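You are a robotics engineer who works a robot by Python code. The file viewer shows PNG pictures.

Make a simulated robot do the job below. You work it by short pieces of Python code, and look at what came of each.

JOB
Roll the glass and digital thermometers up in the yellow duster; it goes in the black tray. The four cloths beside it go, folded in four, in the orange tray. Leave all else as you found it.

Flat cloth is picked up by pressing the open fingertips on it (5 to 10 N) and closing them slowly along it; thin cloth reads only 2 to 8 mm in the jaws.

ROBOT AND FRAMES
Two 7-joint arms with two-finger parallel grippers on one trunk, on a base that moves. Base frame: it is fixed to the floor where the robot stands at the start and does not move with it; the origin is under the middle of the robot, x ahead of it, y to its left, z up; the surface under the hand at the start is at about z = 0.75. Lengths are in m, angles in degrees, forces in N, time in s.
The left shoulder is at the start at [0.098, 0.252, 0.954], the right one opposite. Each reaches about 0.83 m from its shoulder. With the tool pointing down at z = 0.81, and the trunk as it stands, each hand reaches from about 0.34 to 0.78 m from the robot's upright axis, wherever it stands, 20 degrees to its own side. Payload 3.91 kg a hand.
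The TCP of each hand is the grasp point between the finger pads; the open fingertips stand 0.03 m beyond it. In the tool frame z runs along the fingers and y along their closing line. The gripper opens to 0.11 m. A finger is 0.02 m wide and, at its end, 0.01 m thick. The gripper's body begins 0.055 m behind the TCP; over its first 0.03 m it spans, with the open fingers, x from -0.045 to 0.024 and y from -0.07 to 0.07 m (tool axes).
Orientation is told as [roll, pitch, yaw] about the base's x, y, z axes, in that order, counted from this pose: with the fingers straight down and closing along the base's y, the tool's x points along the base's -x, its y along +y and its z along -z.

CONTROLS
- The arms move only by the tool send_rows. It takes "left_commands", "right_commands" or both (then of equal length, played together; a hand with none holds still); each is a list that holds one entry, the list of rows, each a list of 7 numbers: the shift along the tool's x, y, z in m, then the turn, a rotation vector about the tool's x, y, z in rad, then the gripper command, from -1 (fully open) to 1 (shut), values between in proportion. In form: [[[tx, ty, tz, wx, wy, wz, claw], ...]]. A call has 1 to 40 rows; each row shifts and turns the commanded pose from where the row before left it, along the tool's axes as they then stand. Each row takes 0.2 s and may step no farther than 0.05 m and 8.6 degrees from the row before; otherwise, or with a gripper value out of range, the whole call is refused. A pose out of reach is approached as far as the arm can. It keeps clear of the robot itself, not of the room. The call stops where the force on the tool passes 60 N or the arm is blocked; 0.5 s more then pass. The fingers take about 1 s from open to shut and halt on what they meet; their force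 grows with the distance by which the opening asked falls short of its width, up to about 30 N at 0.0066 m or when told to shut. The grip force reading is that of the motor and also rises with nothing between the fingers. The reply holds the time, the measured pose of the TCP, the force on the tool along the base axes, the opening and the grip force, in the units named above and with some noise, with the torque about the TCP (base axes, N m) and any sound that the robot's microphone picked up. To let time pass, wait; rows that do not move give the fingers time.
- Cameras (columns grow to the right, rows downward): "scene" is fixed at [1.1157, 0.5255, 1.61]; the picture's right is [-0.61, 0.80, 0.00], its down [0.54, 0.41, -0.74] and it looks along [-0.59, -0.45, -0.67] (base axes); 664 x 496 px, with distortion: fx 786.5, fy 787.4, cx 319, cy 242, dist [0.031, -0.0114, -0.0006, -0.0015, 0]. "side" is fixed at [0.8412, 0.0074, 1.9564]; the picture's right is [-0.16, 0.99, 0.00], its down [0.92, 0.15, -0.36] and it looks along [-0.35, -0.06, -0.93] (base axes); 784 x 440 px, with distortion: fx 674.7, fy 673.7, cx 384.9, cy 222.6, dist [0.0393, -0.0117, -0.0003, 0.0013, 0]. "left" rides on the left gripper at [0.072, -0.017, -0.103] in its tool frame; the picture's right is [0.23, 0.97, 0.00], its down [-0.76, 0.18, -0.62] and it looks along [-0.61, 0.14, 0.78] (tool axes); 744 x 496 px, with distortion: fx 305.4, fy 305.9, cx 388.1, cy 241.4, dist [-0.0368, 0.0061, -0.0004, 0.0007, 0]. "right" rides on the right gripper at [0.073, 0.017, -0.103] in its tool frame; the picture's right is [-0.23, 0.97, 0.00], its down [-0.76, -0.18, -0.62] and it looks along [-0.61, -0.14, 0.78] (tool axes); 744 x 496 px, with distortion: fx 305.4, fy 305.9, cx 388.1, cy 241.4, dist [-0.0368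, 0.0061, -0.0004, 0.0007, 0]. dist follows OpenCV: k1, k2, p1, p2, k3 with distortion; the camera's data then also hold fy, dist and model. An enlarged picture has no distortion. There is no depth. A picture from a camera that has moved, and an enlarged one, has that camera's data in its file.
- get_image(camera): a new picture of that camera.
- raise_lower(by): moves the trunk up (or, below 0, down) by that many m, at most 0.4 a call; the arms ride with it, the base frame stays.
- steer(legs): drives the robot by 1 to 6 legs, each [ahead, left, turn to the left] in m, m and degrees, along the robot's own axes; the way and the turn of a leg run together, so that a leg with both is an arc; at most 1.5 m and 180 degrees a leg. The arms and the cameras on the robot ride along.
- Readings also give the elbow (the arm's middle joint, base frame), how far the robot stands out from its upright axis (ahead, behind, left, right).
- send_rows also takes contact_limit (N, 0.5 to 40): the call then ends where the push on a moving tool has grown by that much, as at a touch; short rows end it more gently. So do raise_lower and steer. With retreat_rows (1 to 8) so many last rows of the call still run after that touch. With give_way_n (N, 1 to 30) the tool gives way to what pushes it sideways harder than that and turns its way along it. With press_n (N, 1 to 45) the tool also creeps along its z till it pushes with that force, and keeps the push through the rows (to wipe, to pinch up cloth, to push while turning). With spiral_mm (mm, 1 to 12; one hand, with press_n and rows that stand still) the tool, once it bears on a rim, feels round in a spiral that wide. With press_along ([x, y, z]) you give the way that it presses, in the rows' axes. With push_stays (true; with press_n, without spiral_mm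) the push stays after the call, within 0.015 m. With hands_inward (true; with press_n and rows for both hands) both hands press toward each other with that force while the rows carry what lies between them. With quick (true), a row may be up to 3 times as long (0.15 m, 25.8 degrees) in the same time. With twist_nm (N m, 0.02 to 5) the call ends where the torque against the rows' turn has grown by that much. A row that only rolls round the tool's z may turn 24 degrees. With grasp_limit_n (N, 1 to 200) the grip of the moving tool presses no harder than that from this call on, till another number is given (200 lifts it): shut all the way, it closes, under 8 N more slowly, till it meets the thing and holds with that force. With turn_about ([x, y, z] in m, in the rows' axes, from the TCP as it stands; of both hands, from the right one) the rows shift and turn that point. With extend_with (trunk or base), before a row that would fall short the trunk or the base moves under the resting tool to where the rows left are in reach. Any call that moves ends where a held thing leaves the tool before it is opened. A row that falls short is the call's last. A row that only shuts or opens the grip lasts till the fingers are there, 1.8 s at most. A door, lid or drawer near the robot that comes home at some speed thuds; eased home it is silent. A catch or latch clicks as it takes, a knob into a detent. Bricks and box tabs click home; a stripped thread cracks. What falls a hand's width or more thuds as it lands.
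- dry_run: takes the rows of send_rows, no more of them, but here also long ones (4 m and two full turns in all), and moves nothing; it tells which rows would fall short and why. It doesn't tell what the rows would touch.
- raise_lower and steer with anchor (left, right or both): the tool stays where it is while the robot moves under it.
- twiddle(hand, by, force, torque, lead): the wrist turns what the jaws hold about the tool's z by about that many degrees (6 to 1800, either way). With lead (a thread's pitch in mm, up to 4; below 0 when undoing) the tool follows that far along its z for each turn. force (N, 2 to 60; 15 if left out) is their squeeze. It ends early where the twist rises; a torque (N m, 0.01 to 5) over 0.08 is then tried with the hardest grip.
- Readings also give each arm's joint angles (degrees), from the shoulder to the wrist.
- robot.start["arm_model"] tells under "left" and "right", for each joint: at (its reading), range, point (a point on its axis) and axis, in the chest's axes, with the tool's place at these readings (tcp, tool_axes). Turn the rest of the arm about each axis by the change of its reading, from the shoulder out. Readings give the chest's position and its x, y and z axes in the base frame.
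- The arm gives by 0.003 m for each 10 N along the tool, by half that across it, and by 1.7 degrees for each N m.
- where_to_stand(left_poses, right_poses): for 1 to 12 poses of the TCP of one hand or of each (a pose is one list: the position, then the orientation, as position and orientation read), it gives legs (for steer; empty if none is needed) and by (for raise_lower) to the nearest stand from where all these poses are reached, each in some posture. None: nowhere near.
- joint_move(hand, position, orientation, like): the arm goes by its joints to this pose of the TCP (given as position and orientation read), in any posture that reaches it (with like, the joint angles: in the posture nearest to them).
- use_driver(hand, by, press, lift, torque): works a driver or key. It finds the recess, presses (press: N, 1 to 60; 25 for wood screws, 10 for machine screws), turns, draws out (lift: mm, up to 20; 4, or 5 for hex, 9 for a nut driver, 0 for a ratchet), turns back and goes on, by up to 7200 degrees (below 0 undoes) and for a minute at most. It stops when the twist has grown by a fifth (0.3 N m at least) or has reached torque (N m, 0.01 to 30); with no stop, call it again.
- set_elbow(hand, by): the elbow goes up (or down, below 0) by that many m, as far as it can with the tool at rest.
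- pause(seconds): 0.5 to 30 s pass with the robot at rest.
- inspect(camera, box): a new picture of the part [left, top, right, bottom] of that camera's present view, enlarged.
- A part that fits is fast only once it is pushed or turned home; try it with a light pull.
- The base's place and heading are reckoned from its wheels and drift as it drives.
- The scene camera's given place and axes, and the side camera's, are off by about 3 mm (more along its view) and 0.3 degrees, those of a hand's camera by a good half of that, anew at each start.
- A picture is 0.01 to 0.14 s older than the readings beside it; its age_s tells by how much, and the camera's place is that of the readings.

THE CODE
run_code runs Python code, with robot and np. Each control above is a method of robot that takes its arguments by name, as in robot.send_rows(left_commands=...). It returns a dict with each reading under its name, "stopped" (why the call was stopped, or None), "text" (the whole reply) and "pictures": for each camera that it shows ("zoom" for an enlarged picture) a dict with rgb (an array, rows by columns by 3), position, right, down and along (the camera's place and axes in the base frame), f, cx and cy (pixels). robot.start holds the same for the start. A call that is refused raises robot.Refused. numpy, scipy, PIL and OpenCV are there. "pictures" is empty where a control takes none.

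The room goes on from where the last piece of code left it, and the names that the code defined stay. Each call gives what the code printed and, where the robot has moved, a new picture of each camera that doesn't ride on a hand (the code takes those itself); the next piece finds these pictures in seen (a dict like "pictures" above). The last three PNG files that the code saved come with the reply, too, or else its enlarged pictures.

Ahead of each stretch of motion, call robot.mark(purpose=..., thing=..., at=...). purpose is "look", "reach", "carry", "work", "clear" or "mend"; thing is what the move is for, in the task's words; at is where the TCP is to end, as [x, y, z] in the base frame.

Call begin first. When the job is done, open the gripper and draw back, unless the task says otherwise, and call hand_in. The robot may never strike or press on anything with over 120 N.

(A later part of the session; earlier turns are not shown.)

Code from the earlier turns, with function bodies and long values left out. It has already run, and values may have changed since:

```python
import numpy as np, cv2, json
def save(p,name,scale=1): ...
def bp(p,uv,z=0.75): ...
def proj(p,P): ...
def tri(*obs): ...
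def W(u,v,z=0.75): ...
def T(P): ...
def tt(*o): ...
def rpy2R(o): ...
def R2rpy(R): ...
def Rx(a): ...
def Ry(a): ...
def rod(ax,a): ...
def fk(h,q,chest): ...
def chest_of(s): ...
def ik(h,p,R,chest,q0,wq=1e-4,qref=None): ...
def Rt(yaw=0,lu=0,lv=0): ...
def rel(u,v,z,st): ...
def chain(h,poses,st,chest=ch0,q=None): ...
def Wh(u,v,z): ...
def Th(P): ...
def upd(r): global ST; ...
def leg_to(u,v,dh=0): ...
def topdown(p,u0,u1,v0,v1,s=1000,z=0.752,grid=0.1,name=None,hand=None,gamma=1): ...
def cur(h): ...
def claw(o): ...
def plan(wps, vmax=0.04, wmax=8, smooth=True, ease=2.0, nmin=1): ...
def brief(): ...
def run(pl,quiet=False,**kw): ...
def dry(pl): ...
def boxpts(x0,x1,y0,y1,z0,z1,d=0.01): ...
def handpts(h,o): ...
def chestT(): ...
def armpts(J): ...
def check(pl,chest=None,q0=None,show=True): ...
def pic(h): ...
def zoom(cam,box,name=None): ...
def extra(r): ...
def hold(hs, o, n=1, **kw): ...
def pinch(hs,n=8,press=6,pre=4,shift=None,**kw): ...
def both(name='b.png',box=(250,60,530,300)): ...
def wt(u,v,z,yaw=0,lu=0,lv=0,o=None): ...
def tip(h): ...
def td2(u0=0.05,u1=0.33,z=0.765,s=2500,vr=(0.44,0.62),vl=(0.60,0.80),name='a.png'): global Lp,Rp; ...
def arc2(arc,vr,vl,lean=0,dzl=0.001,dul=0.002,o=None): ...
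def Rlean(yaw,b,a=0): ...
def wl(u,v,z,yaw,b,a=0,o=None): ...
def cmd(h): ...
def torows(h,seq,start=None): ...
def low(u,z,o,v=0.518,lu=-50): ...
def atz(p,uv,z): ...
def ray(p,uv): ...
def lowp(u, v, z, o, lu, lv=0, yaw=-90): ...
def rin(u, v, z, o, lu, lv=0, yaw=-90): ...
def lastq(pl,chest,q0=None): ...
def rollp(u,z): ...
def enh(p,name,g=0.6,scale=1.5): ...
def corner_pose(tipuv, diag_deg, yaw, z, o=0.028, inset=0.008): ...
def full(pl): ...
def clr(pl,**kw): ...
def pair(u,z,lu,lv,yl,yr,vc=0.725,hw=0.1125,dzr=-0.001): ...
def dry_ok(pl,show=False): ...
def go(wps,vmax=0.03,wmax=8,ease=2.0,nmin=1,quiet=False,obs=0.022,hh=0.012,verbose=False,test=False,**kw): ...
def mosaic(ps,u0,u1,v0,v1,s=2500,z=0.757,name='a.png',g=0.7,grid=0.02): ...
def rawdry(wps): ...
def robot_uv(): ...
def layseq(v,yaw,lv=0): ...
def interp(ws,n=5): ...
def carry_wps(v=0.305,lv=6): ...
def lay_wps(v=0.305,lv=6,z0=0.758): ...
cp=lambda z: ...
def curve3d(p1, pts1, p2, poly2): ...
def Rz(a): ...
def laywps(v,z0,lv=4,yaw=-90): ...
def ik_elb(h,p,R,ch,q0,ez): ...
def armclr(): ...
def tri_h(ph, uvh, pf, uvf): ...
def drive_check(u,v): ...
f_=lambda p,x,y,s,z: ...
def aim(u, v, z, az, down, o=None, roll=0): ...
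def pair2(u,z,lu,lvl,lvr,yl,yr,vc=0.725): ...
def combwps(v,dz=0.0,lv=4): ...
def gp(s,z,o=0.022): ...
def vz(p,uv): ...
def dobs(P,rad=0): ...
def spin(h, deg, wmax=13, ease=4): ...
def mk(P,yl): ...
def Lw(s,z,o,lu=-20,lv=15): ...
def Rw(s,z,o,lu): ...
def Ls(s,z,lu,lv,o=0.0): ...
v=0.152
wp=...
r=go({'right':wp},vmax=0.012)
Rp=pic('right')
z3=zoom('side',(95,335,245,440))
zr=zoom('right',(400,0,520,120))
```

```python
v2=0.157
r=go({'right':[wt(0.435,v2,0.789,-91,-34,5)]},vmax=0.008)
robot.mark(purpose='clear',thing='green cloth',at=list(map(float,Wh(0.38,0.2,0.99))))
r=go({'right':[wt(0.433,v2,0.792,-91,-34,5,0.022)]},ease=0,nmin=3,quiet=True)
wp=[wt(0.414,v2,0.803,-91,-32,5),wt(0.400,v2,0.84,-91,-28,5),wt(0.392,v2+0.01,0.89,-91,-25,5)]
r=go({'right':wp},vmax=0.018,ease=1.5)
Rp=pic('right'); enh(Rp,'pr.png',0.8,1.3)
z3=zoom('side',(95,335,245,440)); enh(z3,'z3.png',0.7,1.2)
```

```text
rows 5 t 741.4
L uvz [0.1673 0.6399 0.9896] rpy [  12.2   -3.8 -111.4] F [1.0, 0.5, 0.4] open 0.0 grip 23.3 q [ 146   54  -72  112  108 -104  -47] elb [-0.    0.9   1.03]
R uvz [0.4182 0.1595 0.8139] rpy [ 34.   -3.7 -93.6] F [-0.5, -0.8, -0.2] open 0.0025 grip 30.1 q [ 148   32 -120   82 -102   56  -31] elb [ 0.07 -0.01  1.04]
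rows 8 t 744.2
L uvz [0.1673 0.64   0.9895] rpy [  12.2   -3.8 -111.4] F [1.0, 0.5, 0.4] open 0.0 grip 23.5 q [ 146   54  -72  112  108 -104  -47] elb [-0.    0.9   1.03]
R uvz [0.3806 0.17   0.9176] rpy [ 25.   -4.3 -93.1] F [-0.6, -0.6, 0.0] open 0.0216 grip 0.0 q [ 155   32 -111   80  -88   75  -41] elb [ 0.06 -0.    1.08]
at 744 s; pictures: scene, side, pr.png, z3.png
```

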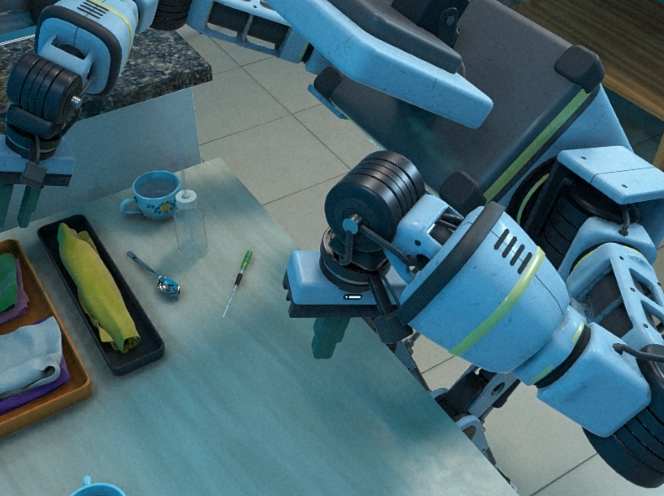

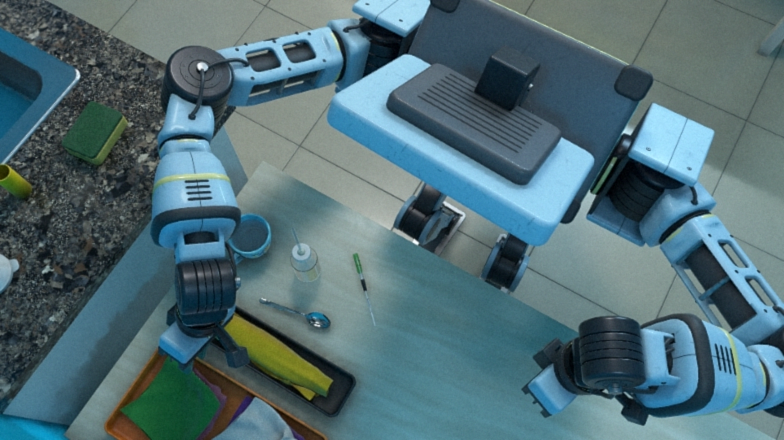

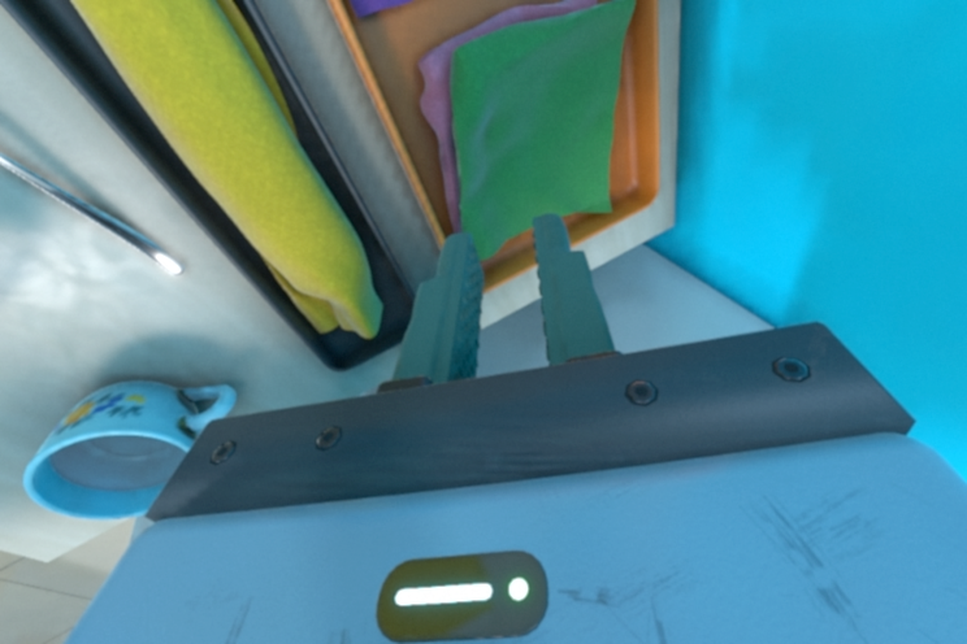

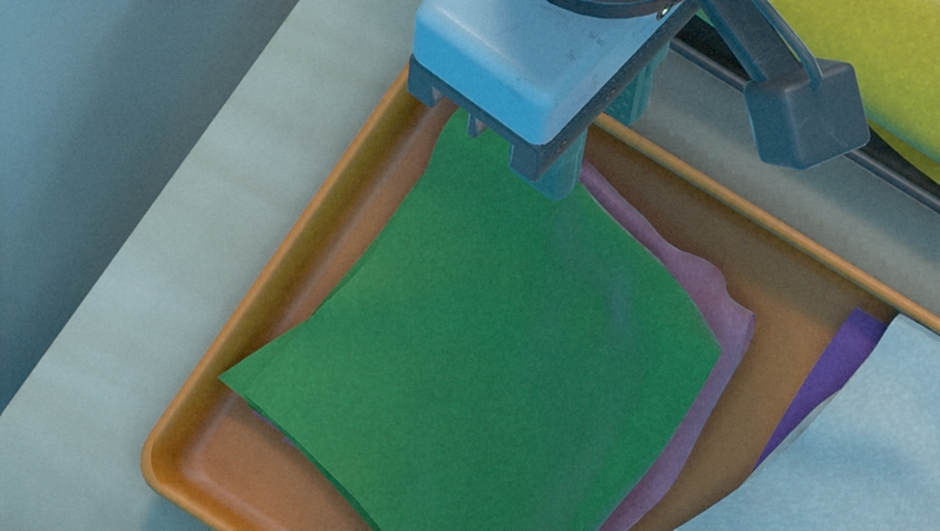

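```python
pL,RL=cur('left')
wR=[wt(0.375,0.22,0.96,-91,-20,4,0.06),wt(0.33,0.31,1.02,-92,-14,2,0.10)]
wL=[(pL+np.array([-0.005,0.005,0.015]),RL,0.05),(pL+np.array([-0.01,0.01,0.035]),RL,0.10)]
pl=go({'left':wL,'right':wR},vmax=0.025,test=True)
r=go({'left':wL,'right':wR},vmax=0.025,ease=1.5)
Rp=pic('right'); enh(Rp,'pr.png',0.8,1.3)
Lp=pic('left'); enh(Lp,'pl.png',0.7,1.3)
z3=zoom('side',(90,270,390,440)); enh(z3,'z3.png',0.7,1.2)
```

```text
left hand {} arm {} zmin 0.958 ikerr 0.0000 qmin [ 146.   53.  -72.  109.  108. -109.  -48.] qmax [ 147.   54.  -67.  112.  111. -104.  -48.]
right hand {} arm {} zmin 0.886 ikerr 0.0000 qmin [ 156.   11. -111.   60.  -87.   76.  -44.] qmax [ 163.   31. -102.   79.  -70.   96.  -41.]
hand-hand 0.232

dry 11 every row is in reach

rows 10 t 746.8
L uvz [0.1575 0.6502 1.0244] rpy [  12.2   -3.8 -111.4] F [1.1, 0.5, 0.2] open 0.1 grip 0.1 q [ 149   54  -69  109  111 -108  -48] elb [-0.01  0.9   1.05]
R uvz [0.3215 0.3117 1.0489] rpy [ 14.5  -1.4 -92.4] F [-0.7, -0.1, -0.3] open 0.1005 grip 0.1 q [161  12 -97  61 -74  98 -39] elb [0.07 0.11 1.14]
at 747 s; pictures: scene, side, pr.png, pl.png, z3.png
```

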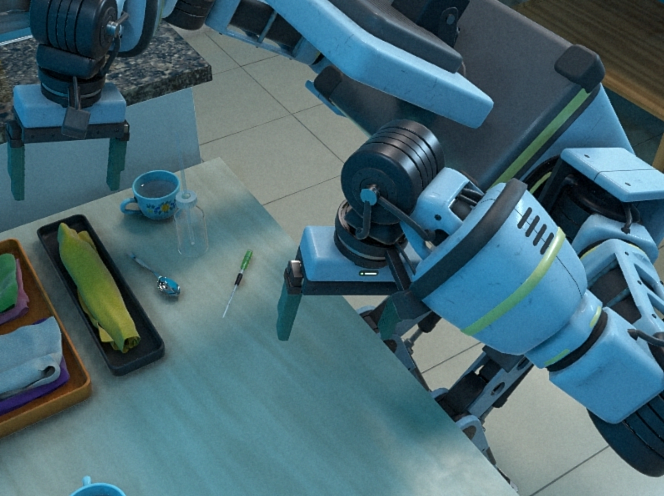

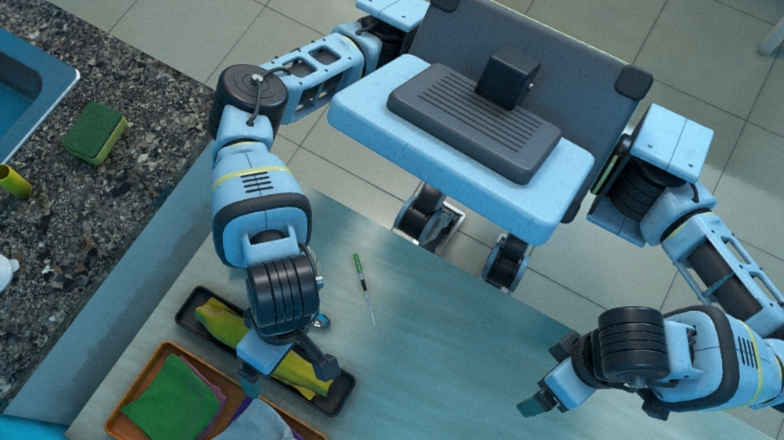

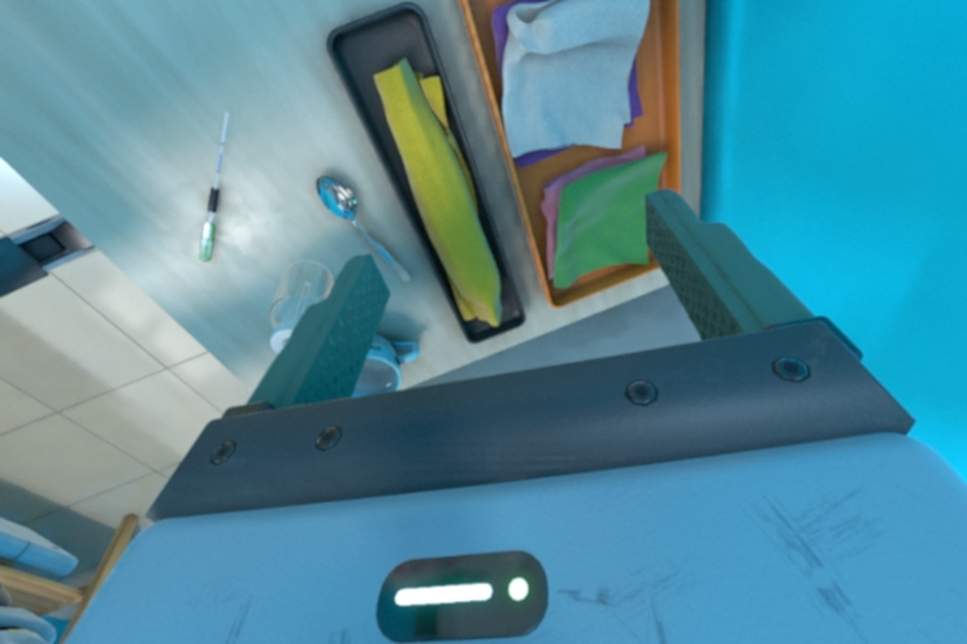

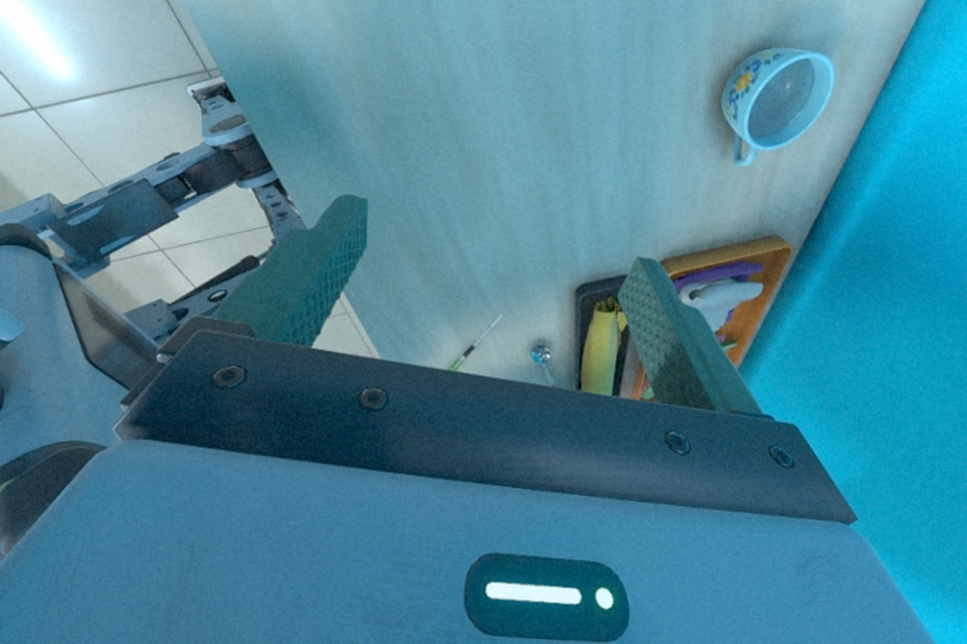

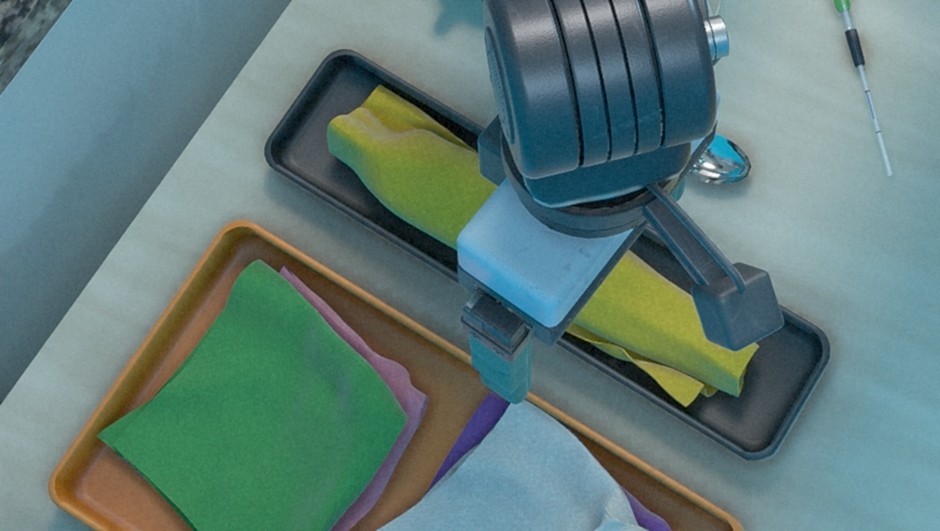

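```python
from PIL import Image
za=zoom('right',(340,0,540,240)); enh(za,'za.png',0.8,1.3)
zb=zoom('scene',(0,150,280,450)); enh(zb,'zb.png',0.7,1.4)
s0=robot.start['pictures']
a=Image.fromarray(np.asarray(s0['scene']['rgb']).astype('uint8')); b=Image.fromarray(np.asarray(pic('scene')['rgb']).astype('uint8'))
c=Image.fromarray(np.asarray(s0['side']['rgb']).astype('uint8')); d_=Image.fromarray(np.asarray(pic('side')['rgb']).astype('uint8'))
im=Image.new('RGB',(784*2,496+440)); im.paste(a,(0,0)); im.paste(b,(784,0)); im.paste(c,(0,496)); im.paste(d_,(784,496)); im.save('cmp.png')
```

```text
at 747 s; pictures: za.png, zb.png, cmp.png
```

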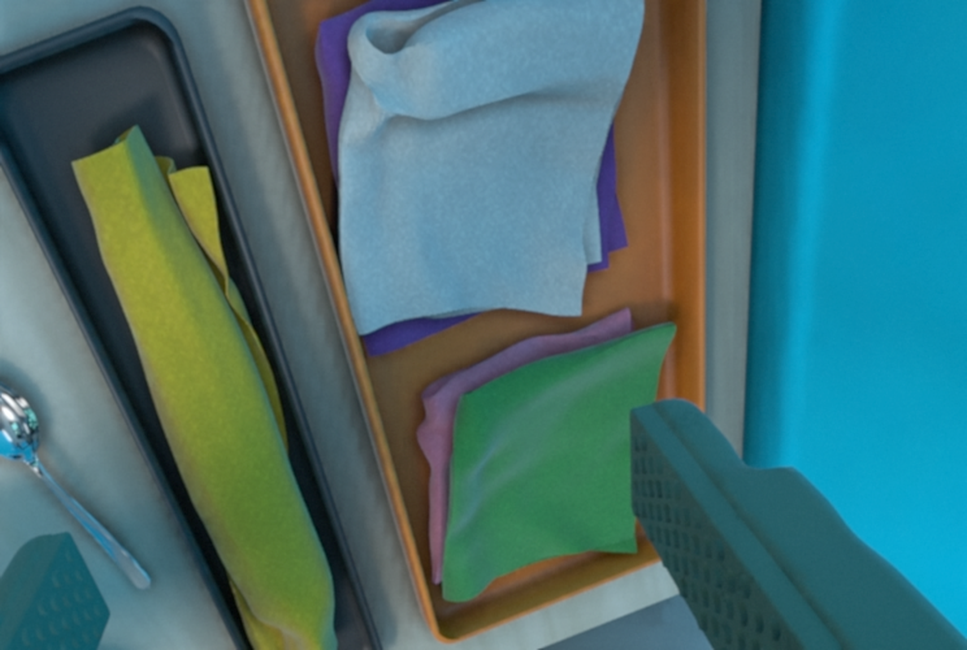

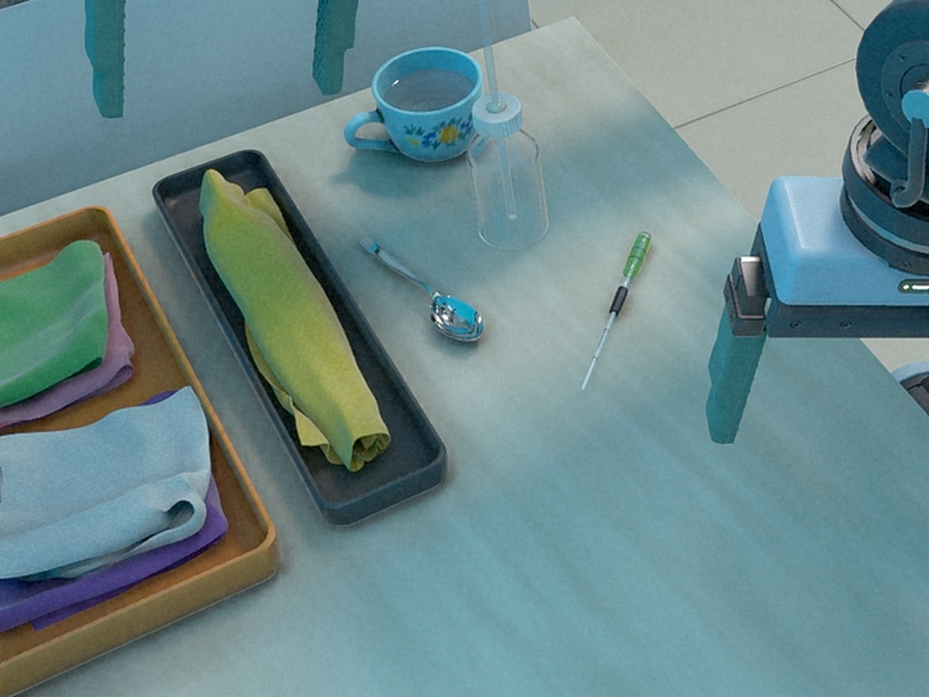

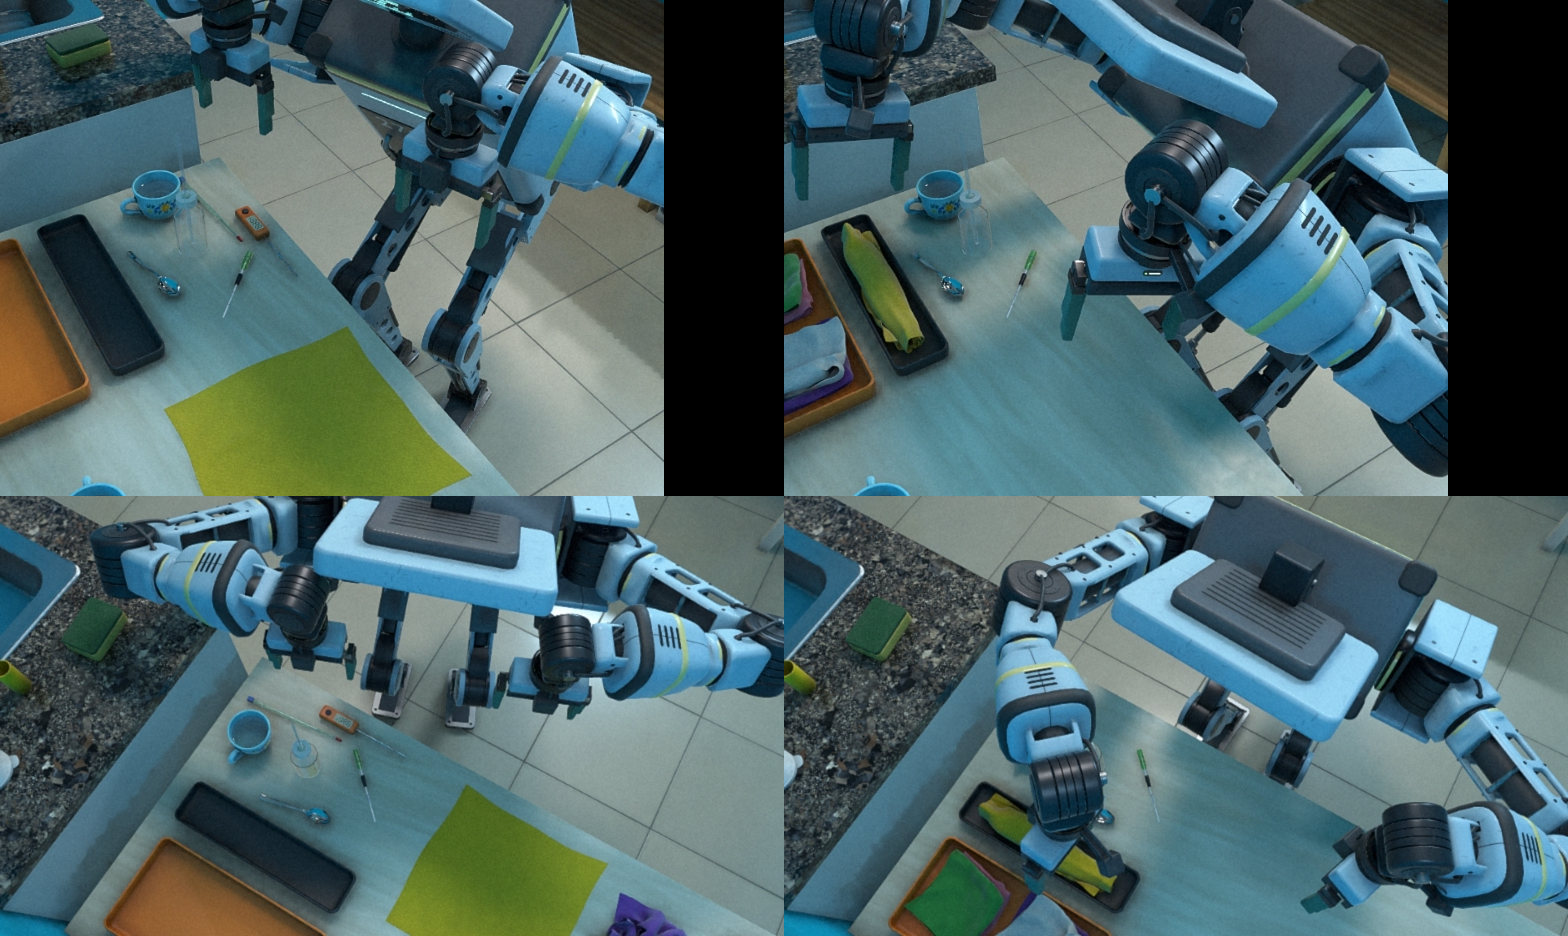

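Request:
hand_in()

```text
Handed in.
```

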